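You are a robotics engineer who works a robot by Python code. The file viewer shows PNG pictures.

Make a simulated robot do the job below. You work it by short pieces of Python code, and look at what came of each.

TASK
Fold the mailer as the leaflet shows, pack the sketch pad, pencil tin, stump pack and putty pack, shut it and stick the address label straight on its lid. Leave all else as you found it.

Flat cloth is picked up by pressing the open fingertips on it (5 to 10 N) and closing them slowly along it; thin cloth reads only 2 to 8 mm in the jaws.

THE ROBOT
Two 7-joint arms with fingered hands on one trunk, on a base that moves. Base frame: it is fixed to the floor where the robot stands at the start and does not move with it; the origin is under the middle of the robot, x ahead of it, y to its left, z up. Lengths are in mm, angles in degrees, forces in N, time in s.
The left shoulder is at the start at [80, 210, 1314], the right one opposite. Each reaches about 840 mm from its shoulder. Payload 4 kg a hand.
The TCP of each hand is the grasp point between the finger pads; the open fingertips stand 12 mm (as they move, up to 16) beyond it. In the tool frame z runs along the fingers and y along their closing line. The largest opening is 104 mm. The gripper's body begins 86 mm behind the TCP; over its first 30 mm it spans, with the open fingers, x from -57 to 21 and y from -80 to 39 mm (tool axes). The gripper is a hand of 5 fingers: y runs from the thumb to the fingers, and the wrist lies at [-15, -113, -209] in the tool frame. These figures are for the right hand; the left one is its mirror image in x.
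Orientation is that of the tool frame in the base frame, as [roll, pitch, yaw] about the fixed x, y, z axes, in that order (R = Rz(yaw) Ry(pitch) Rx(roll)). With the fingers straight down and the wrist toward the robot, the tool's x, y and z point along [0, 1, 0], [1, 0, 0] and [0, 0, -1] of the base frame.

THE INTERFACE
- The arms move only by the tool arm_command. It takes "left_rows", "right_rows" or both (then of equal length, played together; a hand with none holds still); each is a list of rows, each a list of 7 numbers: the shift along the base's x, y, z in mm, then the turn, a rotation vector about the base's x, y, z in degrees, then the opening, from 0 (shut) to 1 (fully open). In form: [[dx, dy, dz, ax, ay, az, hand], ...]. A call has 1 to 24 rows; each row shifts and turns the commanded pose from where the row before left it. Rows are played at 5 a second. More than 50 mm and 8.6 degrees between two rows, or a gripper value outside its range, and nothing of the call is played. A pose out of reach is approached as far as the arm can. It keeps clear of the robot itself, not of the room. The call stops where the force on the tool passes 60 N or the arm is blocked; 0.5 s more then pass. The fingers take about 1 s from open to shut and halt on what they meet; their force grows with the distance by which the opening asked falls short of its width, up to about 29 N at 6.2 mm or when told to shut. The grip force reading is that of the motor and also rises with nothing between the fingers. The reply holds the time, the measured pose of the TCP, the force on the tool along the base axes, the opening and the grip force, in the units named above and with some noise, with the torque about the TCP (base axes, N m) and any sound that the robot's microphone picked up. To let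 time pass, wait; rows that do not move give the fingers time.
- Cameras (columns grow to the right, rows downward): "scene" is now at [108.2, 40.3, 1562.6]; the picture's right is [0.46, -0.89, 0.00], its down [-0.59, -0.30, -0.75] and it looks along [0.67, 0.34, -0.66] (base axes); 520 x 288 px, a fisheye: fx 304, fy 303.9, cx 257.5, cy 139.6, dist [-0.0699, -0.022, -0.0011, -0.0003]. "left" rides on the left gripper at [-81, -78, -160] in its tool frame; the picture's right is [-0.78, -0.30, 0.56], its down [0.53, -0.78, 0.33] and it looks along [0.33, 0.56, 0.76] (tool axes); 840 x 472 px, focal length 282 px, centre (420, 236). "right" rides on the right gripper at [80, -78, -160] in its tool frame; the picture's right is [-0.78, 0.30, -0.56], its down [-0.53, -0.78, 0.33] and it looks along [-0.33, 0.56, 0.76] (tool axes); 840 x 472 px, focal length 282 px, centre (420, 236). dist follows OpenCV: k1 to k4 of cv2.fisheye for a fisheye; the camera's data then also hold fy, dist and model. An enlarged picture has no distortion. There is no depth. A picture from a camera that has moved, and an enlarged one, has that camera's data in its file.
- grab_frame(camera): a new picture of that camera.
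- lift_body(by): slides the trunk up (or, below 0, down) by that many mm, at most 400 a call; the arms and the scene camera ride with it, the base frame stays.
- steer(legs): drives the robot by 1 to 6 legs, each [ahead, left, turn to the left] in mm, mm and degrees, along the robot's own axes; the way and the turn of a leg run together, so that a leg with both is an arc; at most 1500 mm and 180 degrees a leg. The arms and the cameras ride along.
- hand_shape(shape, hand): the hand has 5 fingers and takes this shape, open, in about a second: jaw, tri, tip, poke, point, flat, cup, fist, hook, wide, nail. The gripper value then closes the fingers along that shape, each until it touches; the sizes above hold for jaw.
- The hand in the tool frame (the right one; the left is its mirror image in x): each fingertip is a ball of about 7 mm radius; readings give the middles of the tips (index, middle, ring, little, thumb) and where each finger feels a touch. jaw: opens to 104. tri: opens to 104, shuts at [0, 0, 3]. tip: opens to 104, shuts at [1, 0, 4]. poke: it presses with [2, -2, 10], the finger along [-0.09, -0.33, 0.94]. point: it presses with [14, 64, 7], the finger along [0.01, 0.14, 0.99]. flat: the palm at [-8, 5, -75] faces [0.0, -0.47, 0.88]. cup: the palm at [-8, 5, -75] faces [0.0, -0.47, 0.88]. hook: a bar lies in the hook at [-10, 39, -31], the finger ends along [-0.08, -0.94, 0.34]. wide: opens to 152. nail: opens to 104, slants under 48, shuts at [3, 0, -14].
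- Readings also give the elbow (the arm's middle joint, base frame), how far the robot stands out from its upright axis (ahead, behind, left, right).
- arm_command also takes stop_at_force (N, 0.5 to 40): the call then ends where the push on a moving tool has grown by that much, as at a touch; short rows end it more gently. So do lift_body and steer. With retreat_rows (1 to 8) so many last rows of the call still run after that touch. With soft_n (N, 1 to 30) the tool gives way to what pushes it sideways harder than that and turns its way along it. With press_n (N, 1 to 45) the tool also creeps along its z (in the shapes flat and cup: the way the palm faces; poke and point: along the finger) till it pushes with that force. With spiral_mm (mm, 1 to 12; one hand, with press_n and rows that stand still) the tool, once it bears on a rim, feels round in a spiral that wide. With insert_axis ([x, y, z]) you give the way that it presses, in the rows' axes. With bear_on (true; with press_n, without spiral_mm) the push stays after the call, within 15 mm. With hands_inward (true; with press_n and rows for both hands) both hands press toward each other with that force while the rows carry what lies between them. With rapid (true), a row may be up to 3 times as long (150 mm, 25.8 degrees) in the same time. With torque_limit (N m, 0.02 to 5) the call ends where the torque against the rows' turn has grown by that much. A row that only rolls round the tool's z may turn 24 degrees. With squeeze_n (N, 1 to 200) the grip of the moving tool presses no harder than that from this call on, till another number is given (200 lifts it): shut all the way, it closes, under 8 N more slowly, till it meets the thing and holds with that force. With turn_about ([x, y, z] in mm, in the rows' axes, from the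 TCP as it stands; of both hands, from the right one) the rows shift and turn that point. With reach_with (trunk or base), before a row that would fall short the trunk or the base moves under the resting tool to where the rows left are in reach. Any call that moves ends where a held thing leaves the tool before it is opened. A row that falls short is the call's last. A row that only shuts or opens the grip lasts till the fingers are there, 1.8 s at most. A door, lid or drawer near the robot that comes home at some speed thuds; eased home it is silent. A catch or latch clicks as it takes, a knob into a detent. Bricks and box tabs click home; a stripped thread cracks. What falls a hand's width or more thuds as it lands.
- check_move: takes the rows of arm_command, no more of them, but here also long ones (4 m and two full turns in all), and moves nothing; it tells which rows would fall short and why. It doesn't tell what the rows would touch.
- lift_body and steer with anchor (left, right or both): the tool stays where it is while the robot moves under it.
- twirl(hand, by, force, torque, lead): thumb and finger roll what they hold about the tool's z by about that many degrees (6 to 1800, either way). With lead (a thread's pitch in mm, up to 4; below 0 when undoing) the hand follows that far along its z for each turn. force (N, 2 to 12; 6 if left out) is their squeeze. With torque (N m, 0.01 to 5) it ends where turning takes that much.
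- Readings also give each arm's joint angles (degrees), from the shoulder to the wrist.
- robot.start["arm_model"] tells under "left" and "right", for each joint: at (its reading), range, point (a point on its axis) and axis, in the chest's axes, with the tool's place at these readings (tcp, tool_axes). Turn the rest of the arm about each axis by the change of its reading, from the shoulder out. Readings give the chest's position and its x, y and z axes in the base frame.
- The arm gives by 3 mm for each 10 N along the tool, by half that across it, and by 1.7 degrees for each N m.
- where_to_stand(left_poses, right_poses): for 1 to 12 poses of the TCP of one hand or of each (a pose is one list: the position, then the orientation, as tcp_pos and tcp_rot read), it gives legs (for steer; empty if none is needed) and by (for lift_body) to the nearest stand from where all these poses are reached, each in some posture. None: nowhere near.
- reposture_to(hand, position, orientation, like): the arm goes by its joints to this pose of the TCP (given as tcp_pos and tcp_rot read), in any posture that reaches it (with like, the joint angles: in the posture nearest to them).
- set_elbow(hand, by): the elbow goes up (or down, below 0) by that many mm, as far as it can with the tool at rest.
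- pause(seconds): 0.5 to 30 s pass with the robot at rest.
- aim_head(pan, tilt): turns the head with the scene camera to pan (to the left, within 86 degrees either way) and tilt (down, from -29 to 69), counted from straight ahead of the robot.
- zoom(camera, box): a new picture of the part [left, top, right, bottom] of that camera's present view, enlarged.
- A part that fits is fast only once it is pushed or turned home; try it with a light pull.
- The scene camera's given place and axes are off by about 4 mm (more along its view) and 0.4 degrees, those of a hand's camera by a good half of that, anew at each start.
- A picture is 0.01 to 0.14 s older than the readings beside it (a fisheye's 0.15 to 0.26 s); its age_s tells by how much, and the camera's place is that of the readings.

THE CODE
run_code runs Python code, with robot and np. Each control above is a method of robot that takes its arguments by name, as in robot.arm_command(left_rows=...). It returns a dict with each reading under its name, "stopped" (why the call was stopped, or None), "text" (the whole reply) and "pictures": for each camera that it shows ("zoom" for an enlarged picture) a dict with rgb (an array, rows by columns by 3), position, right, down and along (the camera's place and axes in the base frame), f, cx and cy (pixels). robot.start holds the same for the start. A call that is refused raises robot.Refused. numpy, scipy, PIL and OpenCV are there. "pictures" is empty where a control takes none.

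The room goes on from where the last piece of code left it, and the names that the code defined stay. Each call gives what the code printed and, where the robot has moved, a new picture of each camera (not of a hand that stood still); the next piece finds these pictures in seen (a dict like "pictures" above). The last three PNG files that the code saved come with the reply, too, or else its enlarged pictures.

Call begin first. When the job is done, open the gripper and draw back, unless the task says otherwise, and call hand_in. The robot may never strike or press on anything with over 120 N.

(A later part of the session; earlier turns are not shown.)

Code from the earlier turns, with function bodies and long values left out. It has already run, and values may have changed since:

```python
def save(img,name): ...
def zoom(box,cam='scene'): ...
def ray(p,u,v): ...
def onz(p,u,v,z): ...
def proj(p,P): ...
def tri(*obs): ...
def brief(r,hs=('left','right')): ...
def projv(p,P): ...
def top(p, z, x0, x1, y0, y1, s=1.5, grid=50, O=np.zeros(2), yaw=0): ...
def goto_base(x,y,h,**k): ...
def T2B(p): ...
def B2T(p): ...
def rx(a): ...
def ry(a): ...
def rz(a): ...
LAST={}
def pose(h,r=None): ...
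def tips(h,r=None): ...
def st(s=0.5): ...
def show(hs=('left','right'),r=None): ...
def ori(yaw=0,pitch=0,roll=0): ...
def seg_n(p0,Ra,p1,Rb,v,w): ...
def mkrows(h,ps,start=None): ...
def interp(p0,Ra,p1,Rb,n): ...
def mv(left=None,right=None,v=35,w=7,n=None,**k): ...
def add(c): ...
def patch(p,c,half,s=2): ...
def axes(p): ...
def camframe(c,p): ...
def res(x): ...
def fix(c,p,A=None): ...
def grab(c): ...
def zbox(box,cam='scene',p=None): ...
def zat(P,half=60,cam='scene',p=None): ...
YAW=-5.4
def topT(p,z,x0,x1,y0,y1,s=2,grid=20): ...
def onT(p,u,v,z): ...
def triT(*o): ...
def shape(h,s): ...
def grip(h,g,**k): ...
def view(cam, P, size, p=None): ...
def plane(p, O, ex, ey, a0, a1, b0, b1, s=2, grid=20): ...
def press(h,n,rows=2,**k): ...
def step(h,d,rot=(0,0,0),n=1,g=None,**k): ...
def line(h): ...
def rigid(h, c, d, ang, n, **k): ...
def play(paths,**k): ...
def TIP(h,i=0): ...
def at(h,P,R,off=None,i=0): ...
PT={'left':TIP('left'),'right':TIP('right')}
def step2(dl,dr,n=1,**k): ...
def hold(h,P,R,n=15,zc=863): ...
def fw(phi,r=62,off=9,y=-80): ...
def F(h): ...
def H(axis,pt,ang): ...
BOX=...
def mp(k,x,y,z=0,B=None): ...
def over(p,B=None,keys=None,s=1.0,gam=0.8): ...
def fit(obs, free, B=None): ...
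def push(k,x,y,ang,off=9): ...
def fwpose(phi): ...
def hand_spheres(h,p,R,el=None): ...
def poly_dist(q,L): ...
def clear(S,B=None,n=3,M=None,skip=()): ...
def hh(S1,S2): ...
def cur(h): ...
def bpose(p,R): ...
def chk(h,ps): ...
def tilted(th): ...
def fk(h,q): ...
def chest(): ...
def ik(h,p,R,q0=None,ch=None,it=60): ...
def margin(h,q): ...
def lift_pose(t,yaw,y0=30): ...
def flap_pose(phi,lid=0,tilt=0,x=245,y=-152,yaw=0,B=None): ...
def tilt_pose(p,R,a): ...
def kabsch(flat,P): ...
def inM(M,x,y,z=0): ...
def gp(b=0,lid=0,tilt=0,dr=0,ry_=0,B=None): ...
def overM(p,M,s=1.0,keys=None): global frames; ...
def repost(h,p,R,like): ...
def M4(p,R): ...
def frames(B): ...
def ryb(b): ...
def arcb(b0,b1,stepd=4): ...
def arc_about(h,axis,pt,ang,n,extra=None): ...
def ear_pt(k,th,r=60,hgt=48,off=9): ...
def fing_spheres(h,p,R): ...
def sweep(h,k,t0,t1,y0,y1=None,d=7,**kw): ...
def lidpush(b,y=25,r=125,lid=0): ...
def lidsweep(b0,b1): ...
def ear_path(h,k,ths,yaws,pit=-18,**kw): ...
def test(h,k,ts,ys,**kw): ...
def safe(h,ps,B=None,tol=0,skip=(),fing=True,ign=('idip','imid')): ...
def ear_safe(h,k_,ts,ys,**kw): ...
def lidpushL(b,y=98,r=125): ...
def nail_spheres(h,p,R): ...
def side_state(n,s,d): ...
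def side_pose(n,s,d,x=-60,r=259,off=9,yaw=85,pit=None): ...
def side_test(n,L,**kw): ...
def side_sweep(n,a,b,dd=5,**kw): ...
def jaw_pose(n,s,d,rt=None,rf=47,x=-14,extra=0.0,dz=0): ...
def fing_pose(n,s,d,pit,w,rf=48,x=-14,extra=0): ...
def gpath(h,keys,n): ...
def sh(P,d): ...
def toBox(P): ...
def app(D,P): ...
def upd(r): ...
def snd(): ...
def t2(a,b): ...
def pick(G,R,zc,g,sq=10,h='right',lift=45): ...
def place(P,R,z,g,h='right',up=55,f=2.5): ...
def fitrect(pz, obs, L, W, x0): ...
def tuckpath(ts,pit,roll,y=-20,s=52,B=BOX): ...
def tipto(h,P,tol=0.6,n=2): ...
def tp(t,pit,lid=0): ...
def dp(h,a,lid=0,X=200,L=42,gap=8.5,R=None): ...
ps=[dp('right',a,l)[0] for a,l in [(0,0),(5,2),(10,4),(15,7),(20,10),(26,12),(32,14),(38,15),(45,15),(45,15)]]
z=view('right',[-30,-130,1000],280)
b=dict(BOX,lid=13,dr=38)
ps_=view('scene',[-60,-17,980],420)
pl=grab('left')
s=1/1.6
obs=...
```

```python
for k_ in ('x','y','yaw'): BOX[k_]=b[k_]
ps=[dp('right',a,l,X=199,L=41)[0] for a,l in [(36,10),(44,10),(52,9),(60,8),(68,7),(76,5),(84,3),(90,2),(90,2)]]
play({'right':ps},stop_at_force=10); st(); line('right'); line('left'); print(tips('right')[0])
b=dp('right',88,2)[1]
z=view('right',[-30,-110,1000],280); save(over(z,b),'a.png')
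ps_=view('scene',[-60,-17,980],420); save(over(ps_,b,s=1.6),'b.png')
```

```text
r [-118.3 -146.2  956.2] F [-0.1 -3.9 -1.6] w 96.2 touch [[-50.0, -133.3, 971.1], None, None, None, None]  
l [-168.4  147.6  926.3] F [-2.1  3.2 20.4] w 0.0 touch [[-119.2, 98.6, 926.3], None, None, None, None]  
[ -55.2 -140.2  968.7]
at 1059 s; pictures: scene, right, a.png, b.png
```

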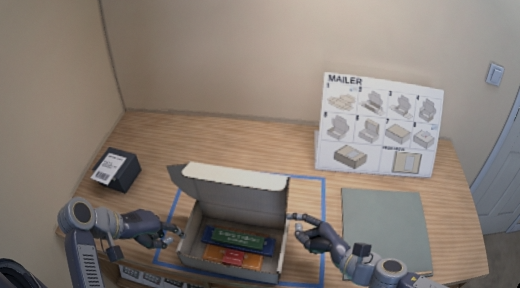

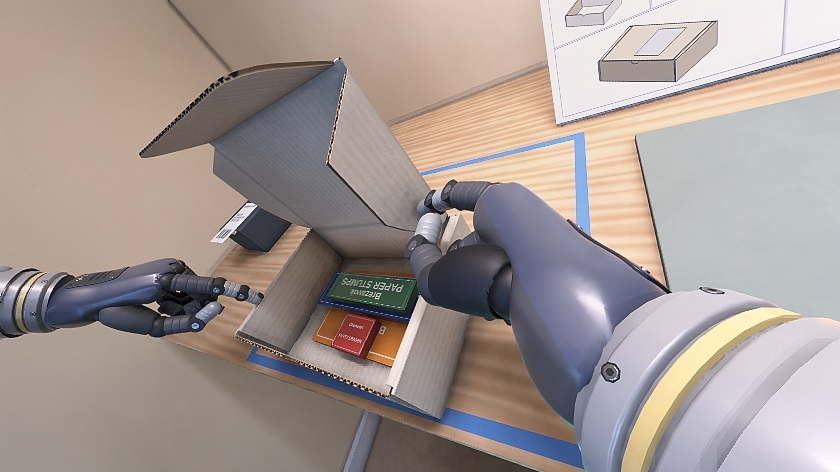

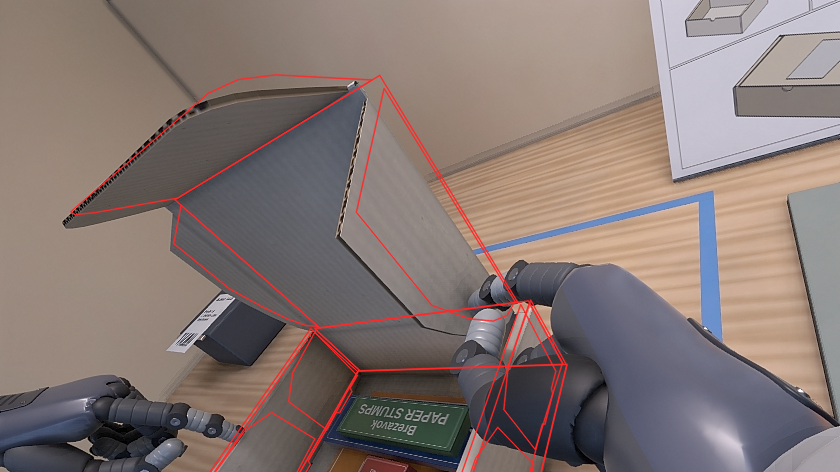

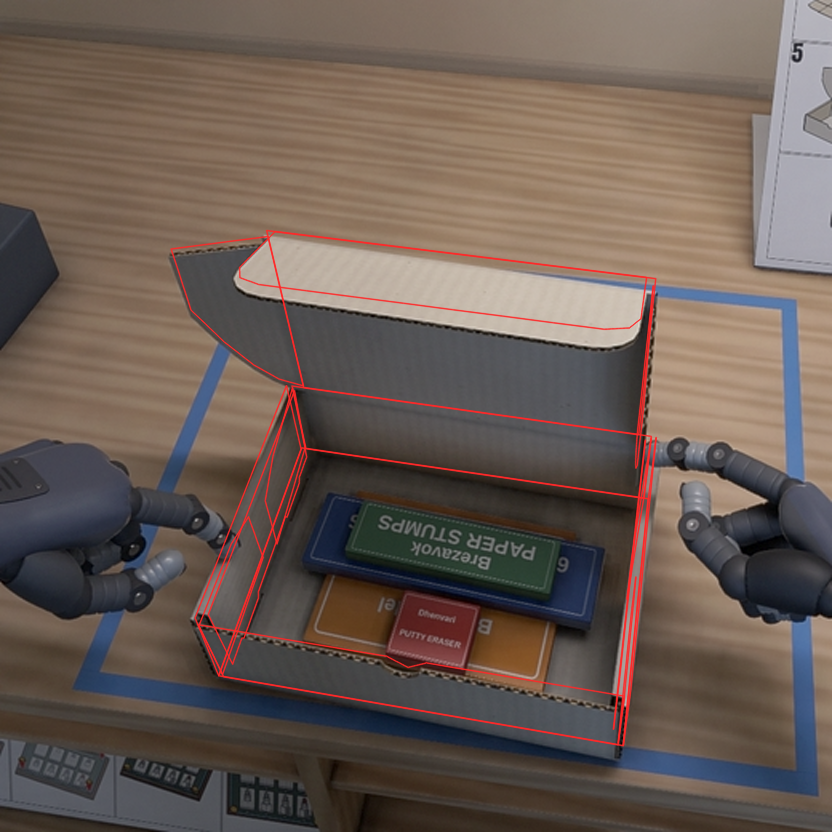

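```python
obs=[(ps_,171*s,255*s,'dl',276,173),(ps_,195*s,624*s,'f',-152,118),(ps_,621*s,709*s,'f',-152,-118),(ps_,219*s,676*s,'f',-80,118),(ps_,617*s,757*s,'f',-80,-118),(ps_,655*s,294*s,'lid',303,-110),
 (z,340,237,'dr',276,-173),(z,420,326,'dr',219,-173),(z,354,85,'lid',303,-110),(z,316,329,'b',151,118),(z,170,208,'lid',303,110)]
fit(obs,['x','y','yaw','lid','dr'],b)
for k_ in ('x','y','yaw'): BOX[k_]=b[k_]
print(np.linalg.inv(frames(b)['dr'])@np.append(tips('right')[0],1))
ps=[dp('right',a,l,X=200,L=41)[0] for a,l in [(92,3),(99,2),(106,1),(113,0),(120,-1),(120,-1)]]
play({'right':ps},stop_at_force=10); st(); line('right'); line('left'); print(tips('right')[0])
b=dp('right',118,-1)[1]
z=view('right',[-30,-110,1000],280); save(over(z,b),'a.png')
ps_=view('scene',[-60,-17,980],420); save(over(ps_,b,s=1.6),'b.png')
```

```text
{'x': -93.0, 'y': -18.8, 'yaw': -3.0, 'lid': 4.6, 'dr': 90.9} res [-2.1  0.5 -2.2  1.1 -3.  -0.6 -1.1  0.7 -4.1 -0.8 -0.8  2.2 -0.5  2.4  1.1 -1.5 12.5  3.6 -2.  -0.  -3.  -1.8]
[ 200.2 -141.9  -10.8    1. ]
r [-119.8 -122.8  960.5] F [-2.3 -2.   0.5] w 96.2 touch [[-53.4, -110.0, 975.9], None, None, None, None]  
l [-168.3  147.6  926.1] F [-2.9  1.5 19. ] w 0.0 touch [[-119.1, 98.6, 925.9], None, None, None, None]  
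[ -57.  -115.9  973.2]
at 1062 s; pictures: scene, right, a.png, b.png
```

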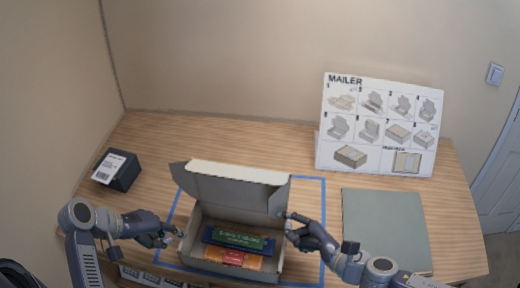

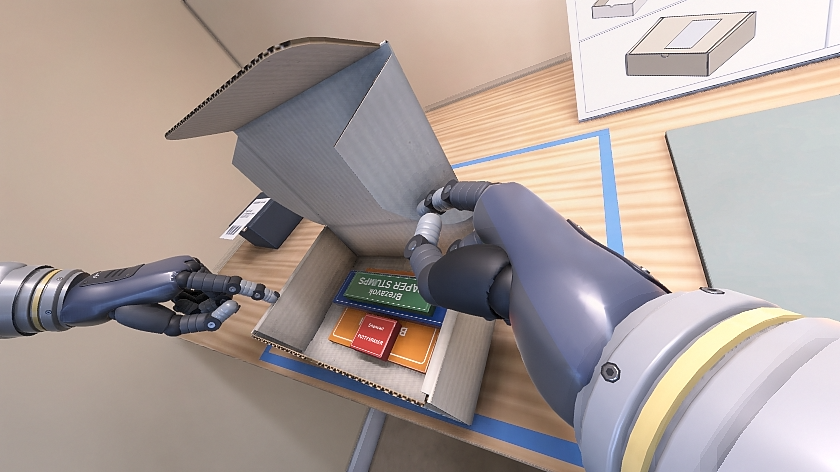

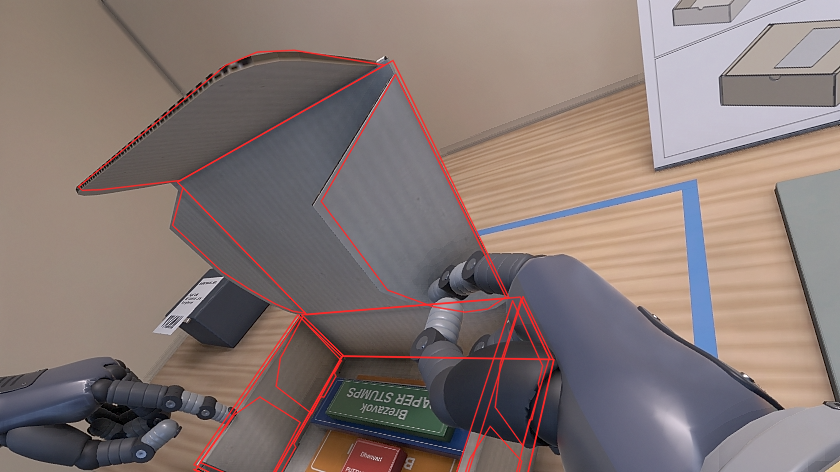

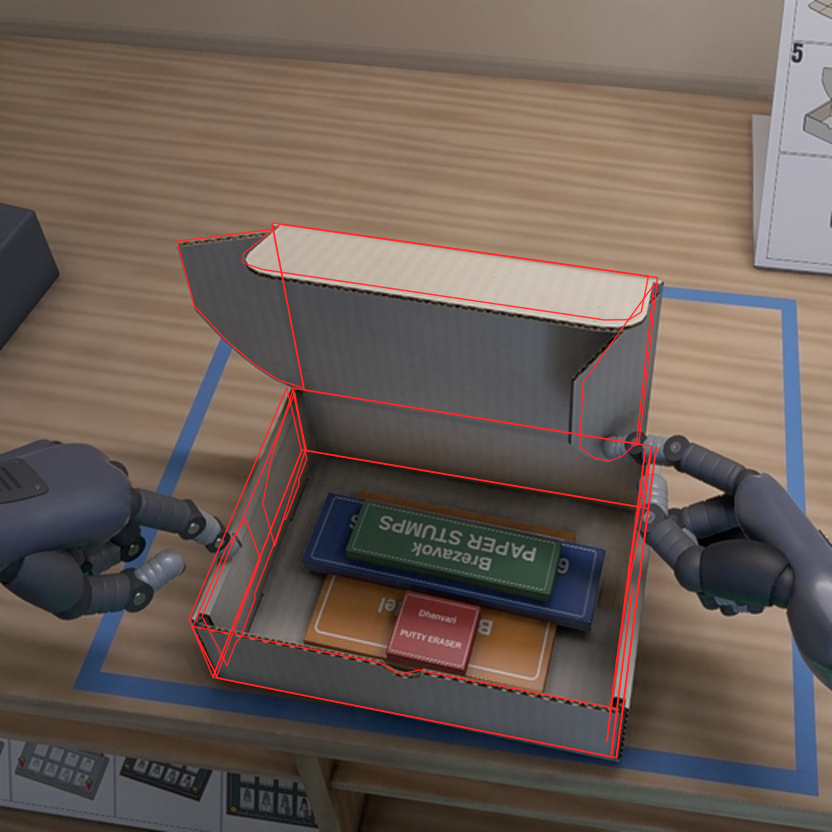

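```python
step('right',[-6,-30,0],n=6); step('right',[0,-35,0],n=3); st(); line('right')
b=dp('right',91,0)[1]
z=view('right',[-30,-110,1000],280); save(over(z,b),'a.png')
ps_=view('scene',[-60,-17,980],420); save(over(ps_,b,s=1.6),'b.png')
```

```text
r [-122.3 -185.5  961.7] F [ 0.5 -0.3  0.6] w 0.3 touch None
at 1066 s; pictures: scene, right, a.png, b.png
```

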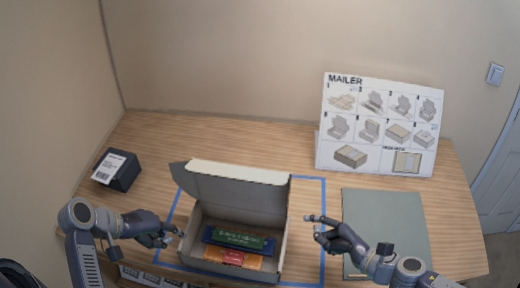

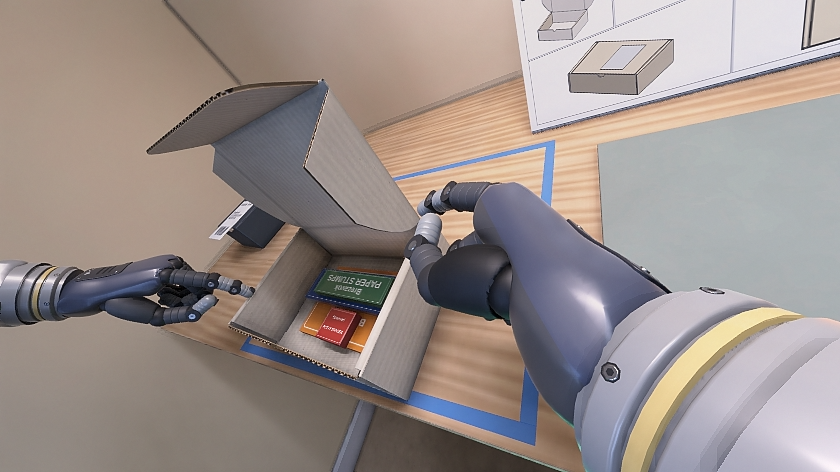

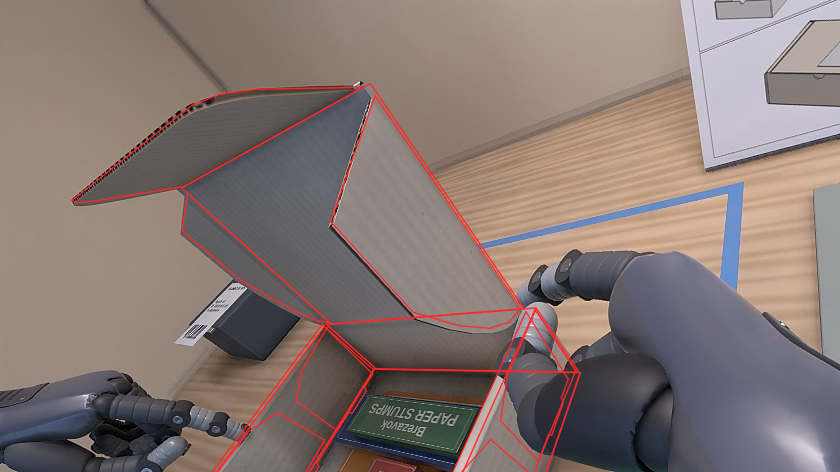

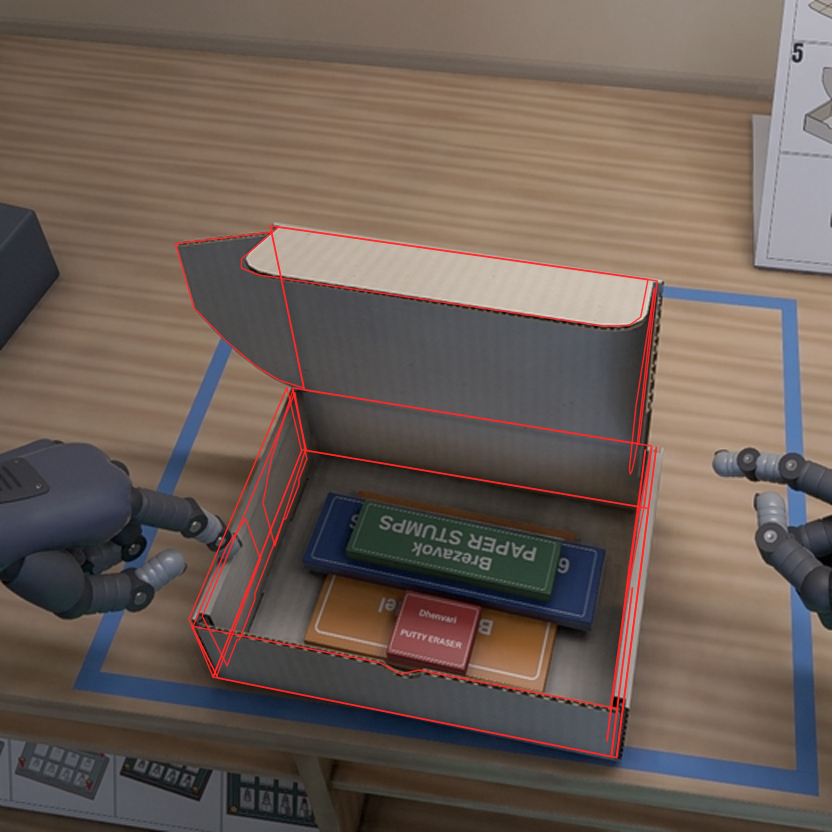

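```python
BOX['dr']=90; BOX['y']=-20
step('left',[0,0,30],n=4); 
mv(left=at('left',[-170,170,1010],ori(-20,0,-35),PT['left']),right=at('right',[-150,-210,1010],ori(15,-15,15),PT['right']),v=25)
st(); show(); print(LAST['left_joint angles'],LAST['right_joint angles'])
c0,hd=chest()
Ph=mp('floor',-36,48,16)
for y in (-128,-30,40,100):
    ch=(np.array([c0[0],y,c0[2]]),hd); print('y',y)
    for a in (0,122):
        (P,R),b=dp('left',a,0); q,e,el=ik('left',P,R,ch=ch,q0=[0,5,0,90,-55,-55,0]); S=hand_spheres('left',P,R,el); print(' L',a,round(e),q.round(),el)
    for R in (ori(10,-12,0),ori(30,-12,10)):
        P,_=at('right',Ph,R,PT['right']); q,e,el=ik('right',P,R,ch=ch,q0=[0,5,0,110,0,-95,0]); S2=hand_spheres('right',P,R,el)+fing_spheres('right',P,R)[1:]
        print(' R',round(e),q.round(),el,clear(S2,n=2,skip=('floor',)),hh(S,S2))
```

```text
t=1069.5 stop=None {}
  left p [-225.2  202.3 1002.5] ypr [-19.8   0.2 -35.1] F [-0.3 -0.1 -0.4] w 0.0 gf 0.0 el [-487.7  188.5 1023.4]
  right p [-204.  -239.8  989.2] ypr [ 15.  -15.5  15. ] F [0.4 0.3 0.1] w 0.3 gf 0.1 el [-339.7 -602.1 1314.6]
[84.0, 24.2, -37.4, 95.9, 69.9, -112.8, -27.1] [58.7, 88.7, -142.8, 131.9, -23.9, -46.6, 125.4]
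y -128
 L 0 0 [ 21.  24.  27.  66.  59. -95. -19.] [-380.8  111.4 1024.2]
 L 122 0 [ 16.   9.  23.  83.  67. -90. -14.] [-454.2   82.3 1005.4]
 R 0 [-35.  13. -35.  81. -37. -69.  68.] [-434.7 -318.1 1008.2] [(-5, 'th', 'f'), (27, 'th', 'table')] (26, 'fore', 'cam')
 R 0 [-22.   2. -23.  89.  -6. -41.  21.] [-487.8 -349.1 1003.7] [(-5, 'th', 'f'), (25, 'cur', 'table')] (104, 'fore', 'cam')
y -30
 L 0 0 [  9.  13.  21.  78.  65. -80. -11.] [-433.2  180.4 1008.4]
 L 122 0 [  6.  -0.  13.  92.  69. -72.  -7.] [-505.4  172.4 1004.6]
 R 0 [-22.  -6. -29.  97. -39. -56.  52.] [-523.9 -267.6 1007.3] [(-5, 'th', 'f'), (27, 'th', 'table')] (89, 'fore', 'cam')
 R 0 [-13. -10. -12.  99.  15. -42. -10.] [-551.4 -261.3 1011.9] [(-5, 'th', 'f'), (25, 'cur', 'table')] (146, 'mcp', 'idip')
y 40
 L 0 0 [  1.   8.  14.  83.  66. -68.  -5.] [-459.9  245.  1004.9]
 L 122 0 [ -1.  -3.   6.  95.  66. -58.  -1.] [-522.3  247.9 1006.1]
 R 0 [-13. -17. -22. 105. -32. -45.  35.] [-585.  -201.5 1022.7] [(-5, 'th', 'f'), (27, 'th', 'table')] (123, 'fore', 'cam')
 R 0 [ -7. -14.  -3. 102.  31. -47. -31.] [-576.2 -183.4 1018.3] [(-5, 'th', 'f'), (25, 'cur', 'table')] (146, 'mcp', 'idip')
y 100
 L 0 0 [ -5.   7.   9.  85.  64. -58.  -0.] [-470.6  305.  1004.2]
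 L 122 0 [ -8.  -3.  -0.  95.  61. -47.   7.] [-520.4  314.2 1005.9]
 R 0 [ -7. -23. -13. 109. -16. -38.  14.] [-619.2 -131.7 1036.5] [(-5, 'th', 'f'), (27, 'th', 'table')] (136, 'j7', 'cam')
 R 0 [ -1. -15.   5. 103.  42. -56. -46.] [-579.5 -110.3 1019.1] [(-5, 'th', 'f'), (25, 'cur', 'table')] (146, 'mcp', 'idip')
at 1070 s; pictures: scene, right, left
```

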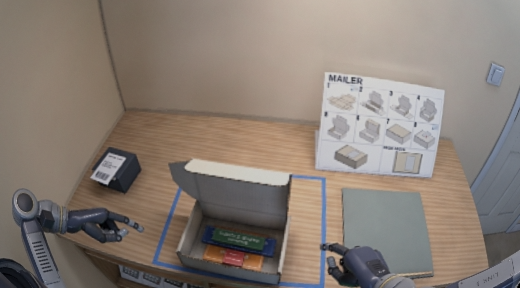

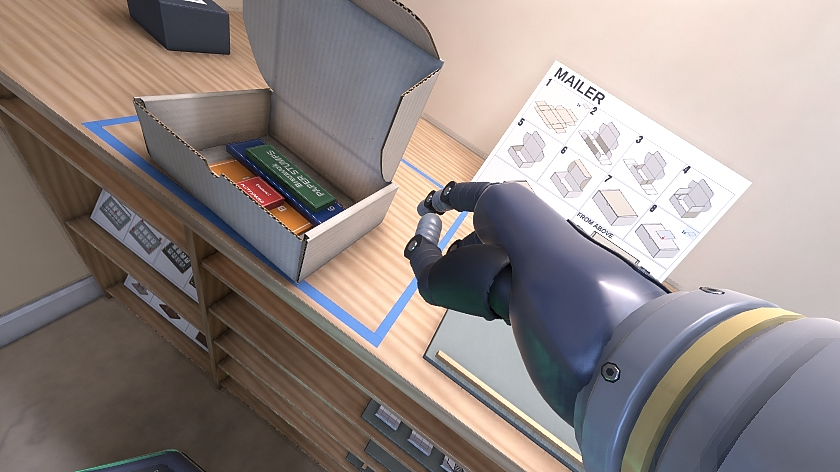

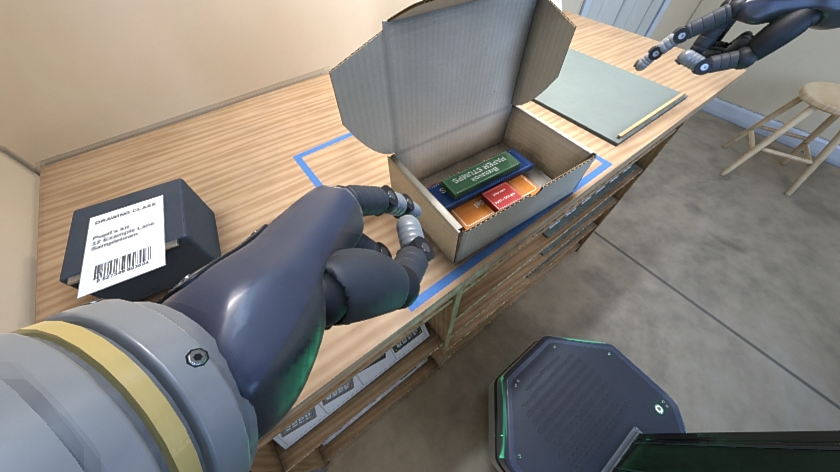

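```python
mv(right=at('right',[-150,-260,1030],ori(15,-10,10),PT['right']),v=25)
upd(goto_base(*T2B([-560,-30,0])[:2],YAW)); print(chest())
Rh=ori(25,-5,8)
repost('right',at('right',[-130,-150,1010],Rh,PT['right'])[0],Rh,[-10,0,-10,100,10,-80,0])
Rd=ori(0,0,-65)
repost('left',at('left',[-110,260,1010],Rd,PT['left'])[0],Rd,[9,13,21,78,65,-80,-11])
upd(robot.aim_head(pan=3,tilt=45))
st(); show(); print(LAST['left_joint angles'],LAST['right_joint angles'])
ps_=view('scene',[-60,-17,980],420); save(over(ps_,s=1.6),'b.png')
Ph=mp('floor',13,5,39); P,_=at('right',Ph,Rh,PT['right']); q,e,el=ik('right',P,Rh); S2=hand_spheres('right',P,Rh,el)+fing_spheres('right',P,Rh)[1:]; print(Ph,q,clear(S2,skip=('floor',)))
```

```text
(array([-554.5,  -24.1, 1303. ]), 0.10000000000000053)
repost [  6.   -1.7   8.  128.   30.7 -94.1 -25.2] 0 [-504.1 -229.1 1003.7]
repost [  32.8   13.6   27.8   86.7   65.8 -112.7  -14.2] 0 [-427.2  203.7 1007.2]
t=1082.6 stop=None {}
  left p [-174.1  265.7  998.5] ypr [  0.1  -0.2 -64.7] F [-0.   0.5  0.4] w 0.0 gf 0.1 el [-434.   203.7 1007.3]
  right p [-180.9 -188.1 1003.4] ypr [25.  -5.1  7.8] F [-0.9 -0.4  0.4] w 0.3 gf 0.1 el [-502.9 -229.4 1002.7]
[35.3, 13.1, 24.7, 87.4, 66.9, -112.3, -13.8] [18.0, -1.7, -4.2, 128.4, 30.3, -94.2, -25.2]
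[-79.8 -15.7 890. ] [  3.6  -2.2 -22.5 102.5  11.4 -59.6  -6.1] [(10, 'th', 'f'), (27, 'cur', 'ir'), (29, 'palm', 'dr')]
at 1083 s; pictures: scene, right, left, b.png
```

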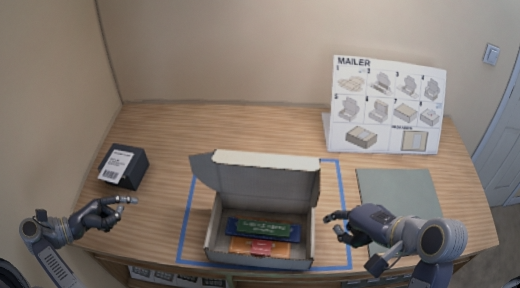

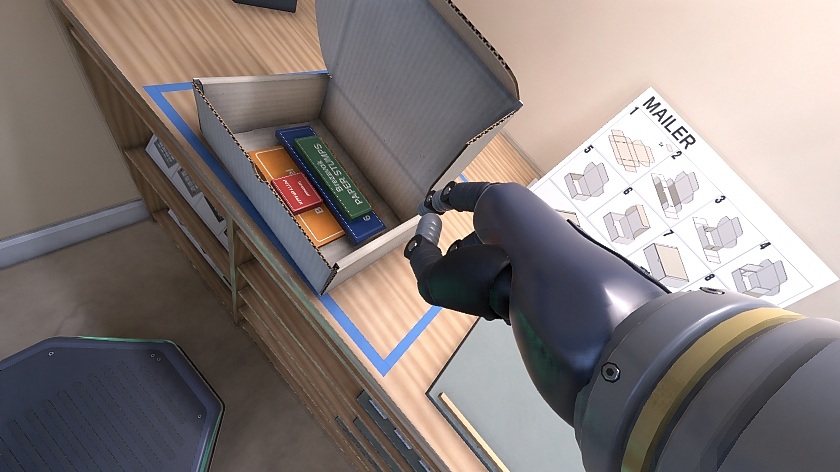

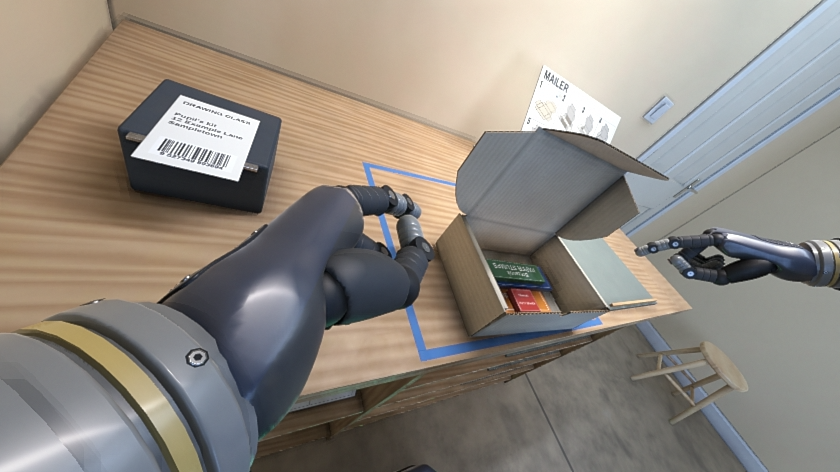

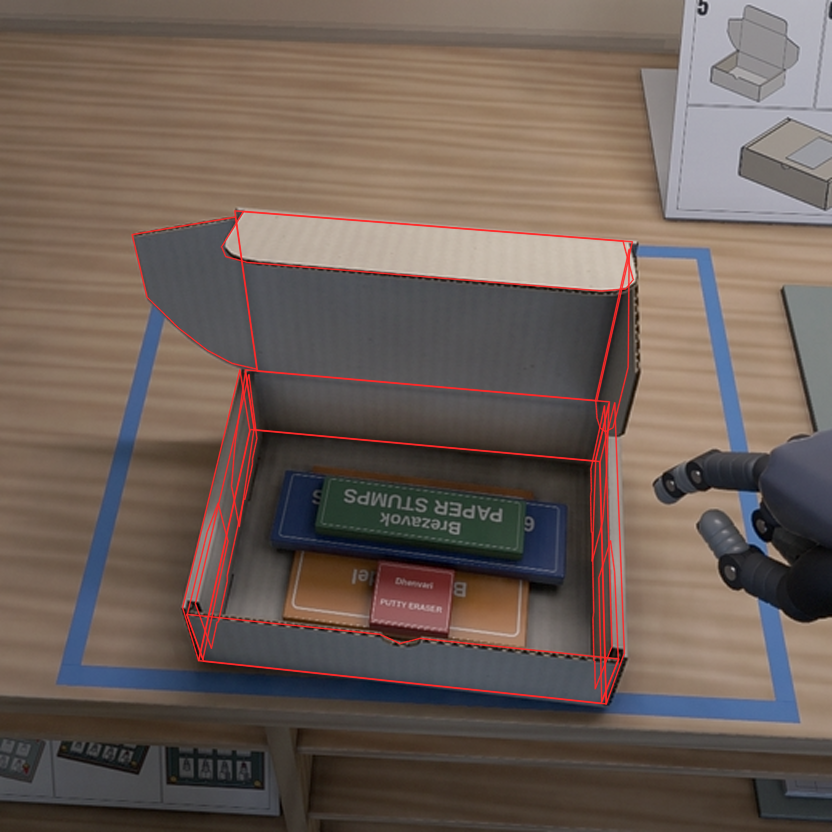

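```python
Ph=onT(ps_,425/1.6,516/1.6,883); print(Ph)
Rh=ori(30,-3,8)
path=[at('right',P,Rh,PT['right']) for P in ([-130,-150,1010],[-128,-80,1000],[-120,Ph[1],980],[-95,Ph[1],935],[Ph[0],Ph[1],900],[Ph[0],Ph[1],890])]
safe('right',path,skip=('floor',),tol=4)
for P,R in path[1:-1]: mv(right=(P,R),v=20)
st(); print(tips('right')[0])
step('right',[0,0,-14],n=8,stop_at_force=2.5); line('right')
press('right',14,bear_on=True,insert_axis=[0,0,-1]); st(); line('right'); print(tips('right')[0])
P0=mp('dl',200,151,-21); print(P0)
mv(left=at('left',P0+[0,65,20],Rd,PT['left']),v=25)
mv(left=at('left',P0,Rd,PT['left']),v=15); st(); print(tips('left')[0]); line('left')
z=view('left',[-20,100,980],240); save(over(z),'a.png')
```

```text
[-83.4 -27.6 883. ]
clear (12, 'palm', 'dr')
[-82.3 -25.7 899.5]
r [-128.   -68.7  882.6] F [-0.6  0.3  1.1] w 95.7 touch [[-80.8, -25.0, 883.0], None, None, None, None] stopped in row 8 (right hand): the force on the tool changed by as much as was asked; the commanded pose now lies on the row's line, as far along as the tool got 
r [-126.8  -68.7  879.5] F [-1.2 -0.3  9.3] w 0.2 touch [[-75.9, -23.6, 882.1], None, None, None, None]  
[-79.5 -23.8 886.9]
[ 16.7 125.5 970.8]
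[ 17.3 125.3 969. ]
l [-45.1 130.8 957. ] F [-0.5  0.4  0.8] w 0.0 touch None
at 1095 s; pictures: scene, right, left, a.png
```

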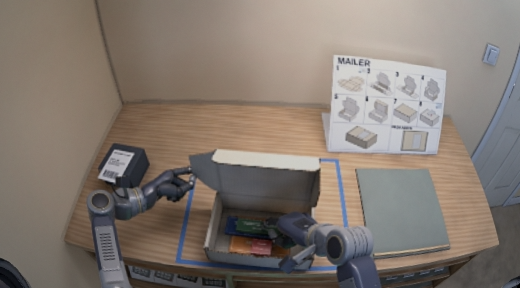

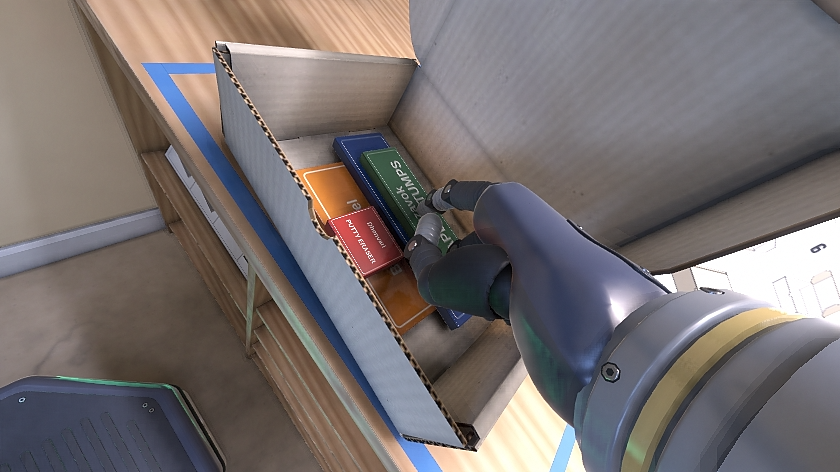

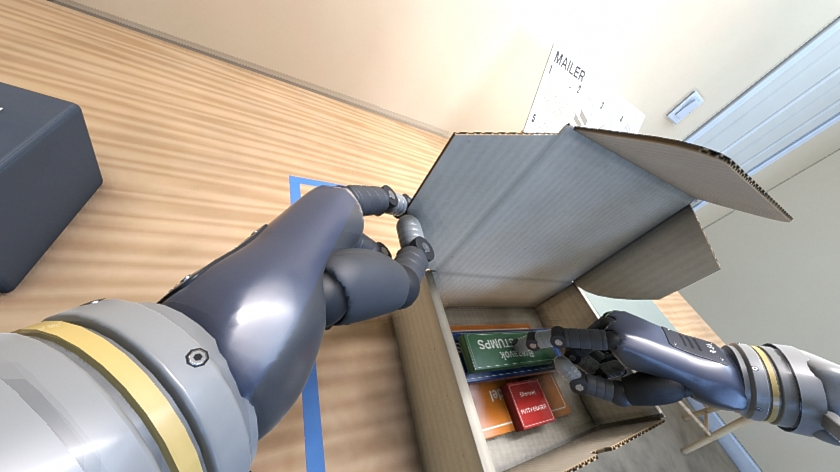

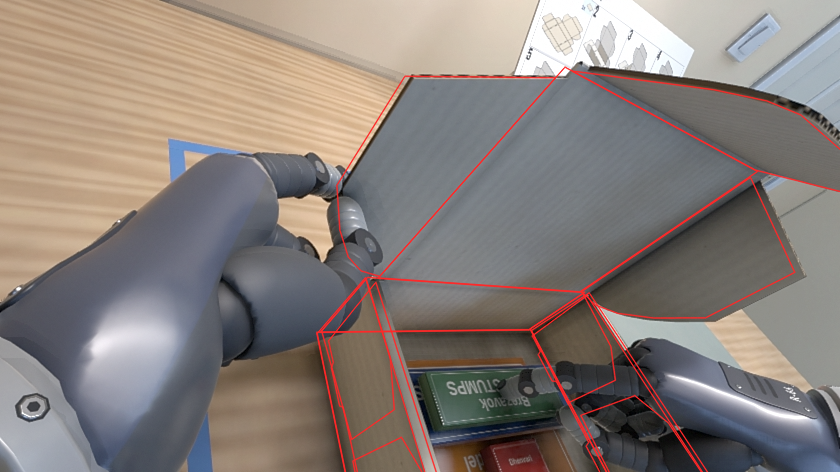

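```python
press('right',15,rows=4,bear_on=True,insert_axis=[0,0,-1]); st(); line('right')
print(clear(cur('right')+fing_spheres('right',*pose('right'))[1:],dict(BOX,lid=12),skip=('floor',)))
ps=[dp('left',a,l,X=199,L=42)[0] for a,l in [(0,0),(5,2),(10,4),(15,6),(20,8),(26,9),(32,10),(38,10),(45,10),(52,9),(60,8),(68,7),(76,6),(84,5),(90,4),(90,4)]]
print(min(hh(hand_spheres('left',*p_)+fing_spheres('left',*p_),cur('right')) for p_ in ps))
play({'left':ps},stop_at_force=10); st(); line('left'); line('right'); print(tips('left')[0])
b=dp('left',88,4)[1]
z=view('left',[-30,80,1000],300); save(over(z,b),'a.png')
ps_=view('scene',[-60,-17,980],420); save(over(ps_,b,s=1.6),'b.png')
```

```text
r [-126.3  -66.6  879.9] F [ 0.5  2.6 13.8] w 96.0 touch [[-74.0, -22.5, 883.2], None, None, None, None]  
[(2, 'palm', 'dr'), (14, 'th', 'f'), (16, 'cur', 'ir')]
(147, 'itip', 'mcp')
l [-114.8  103.7  958.7] F [ 1.2  2.3 -0.3] w 0.0 touch [[-50.8, 91.5, 971.4], None, None, None, None]  
r [-126.3  -66.7  880. ] F [ 0.1  0.5 14.3] w 96.0 touch [[-74.3, -23.5, 882.8], None, None, None, None]  
[-52.8  97.  970.7]
at 1102 s; pictures: scene, left, a.png, b.png
```

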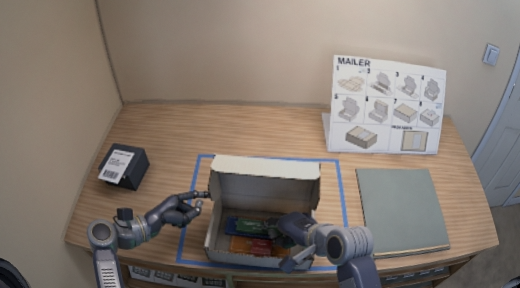

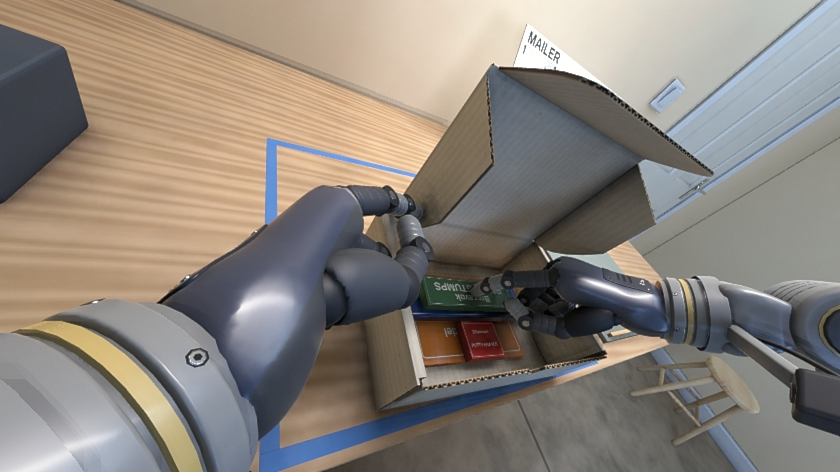

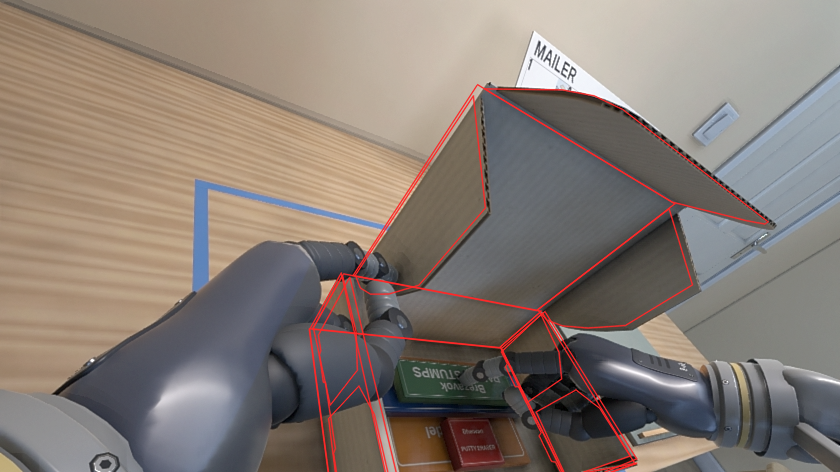

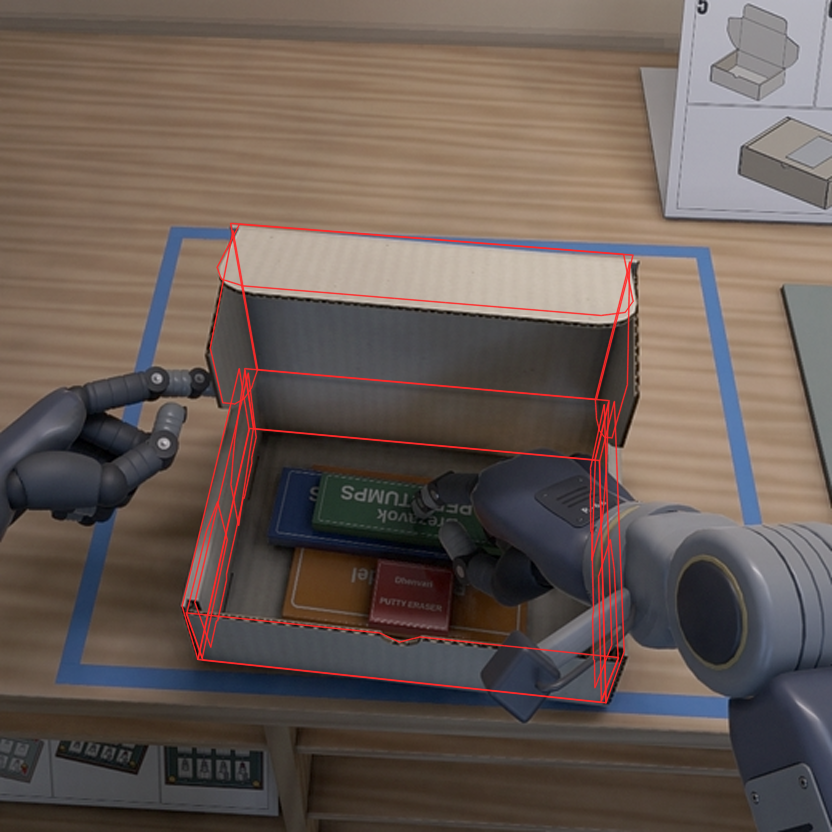

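```python
ps=[dp('left',a,l,X=200,L=42)[0] for a,l in [(97,3),(104,2),(111,1),(118,0),(124,-1),(128,-2),(128,-2)]]
play({'left':ps},stop_at_force=10); st(); line('left'); line('right'); print(tips('left')[0])
b=dp('left',127,-1)[1]
ps_=view('scene',[-60,-17,980],420); save(over(ps_,b,s=1.6),'a.png')
step('left',[-6,32,0],n=6); step('left',[0,35,0],n=3); st(); line('left')
b=dp('left',90,0)[1]
ps_=view('scene',[-60,-17,1000],340); save(over(ps_,b,s=1.8),'b.png')
z=view('left',[-30,80,1000],300); save(over(z,b),'c.png')
```

```text
l [-106.6   74.4  960. ] F [-1.8  3.8  0.1] w 96.1 touch [[-38.9, 62.1, 975.3], None, None, None, None]  
r [-126.4  -66.7  879.9] F [ 0.4  0.2 14.2] w 96.0 touch [[-74.6, -23.4, 882.6], None, None, None, None]  
[-44.6  68.2 973.2]
l [-112.3  137.9  960.3] F [ 0.2 -0.3  0. ] w 0.2 touch None
at 1107 s; pictures: scene, left, a.png, b.png, c.png
```

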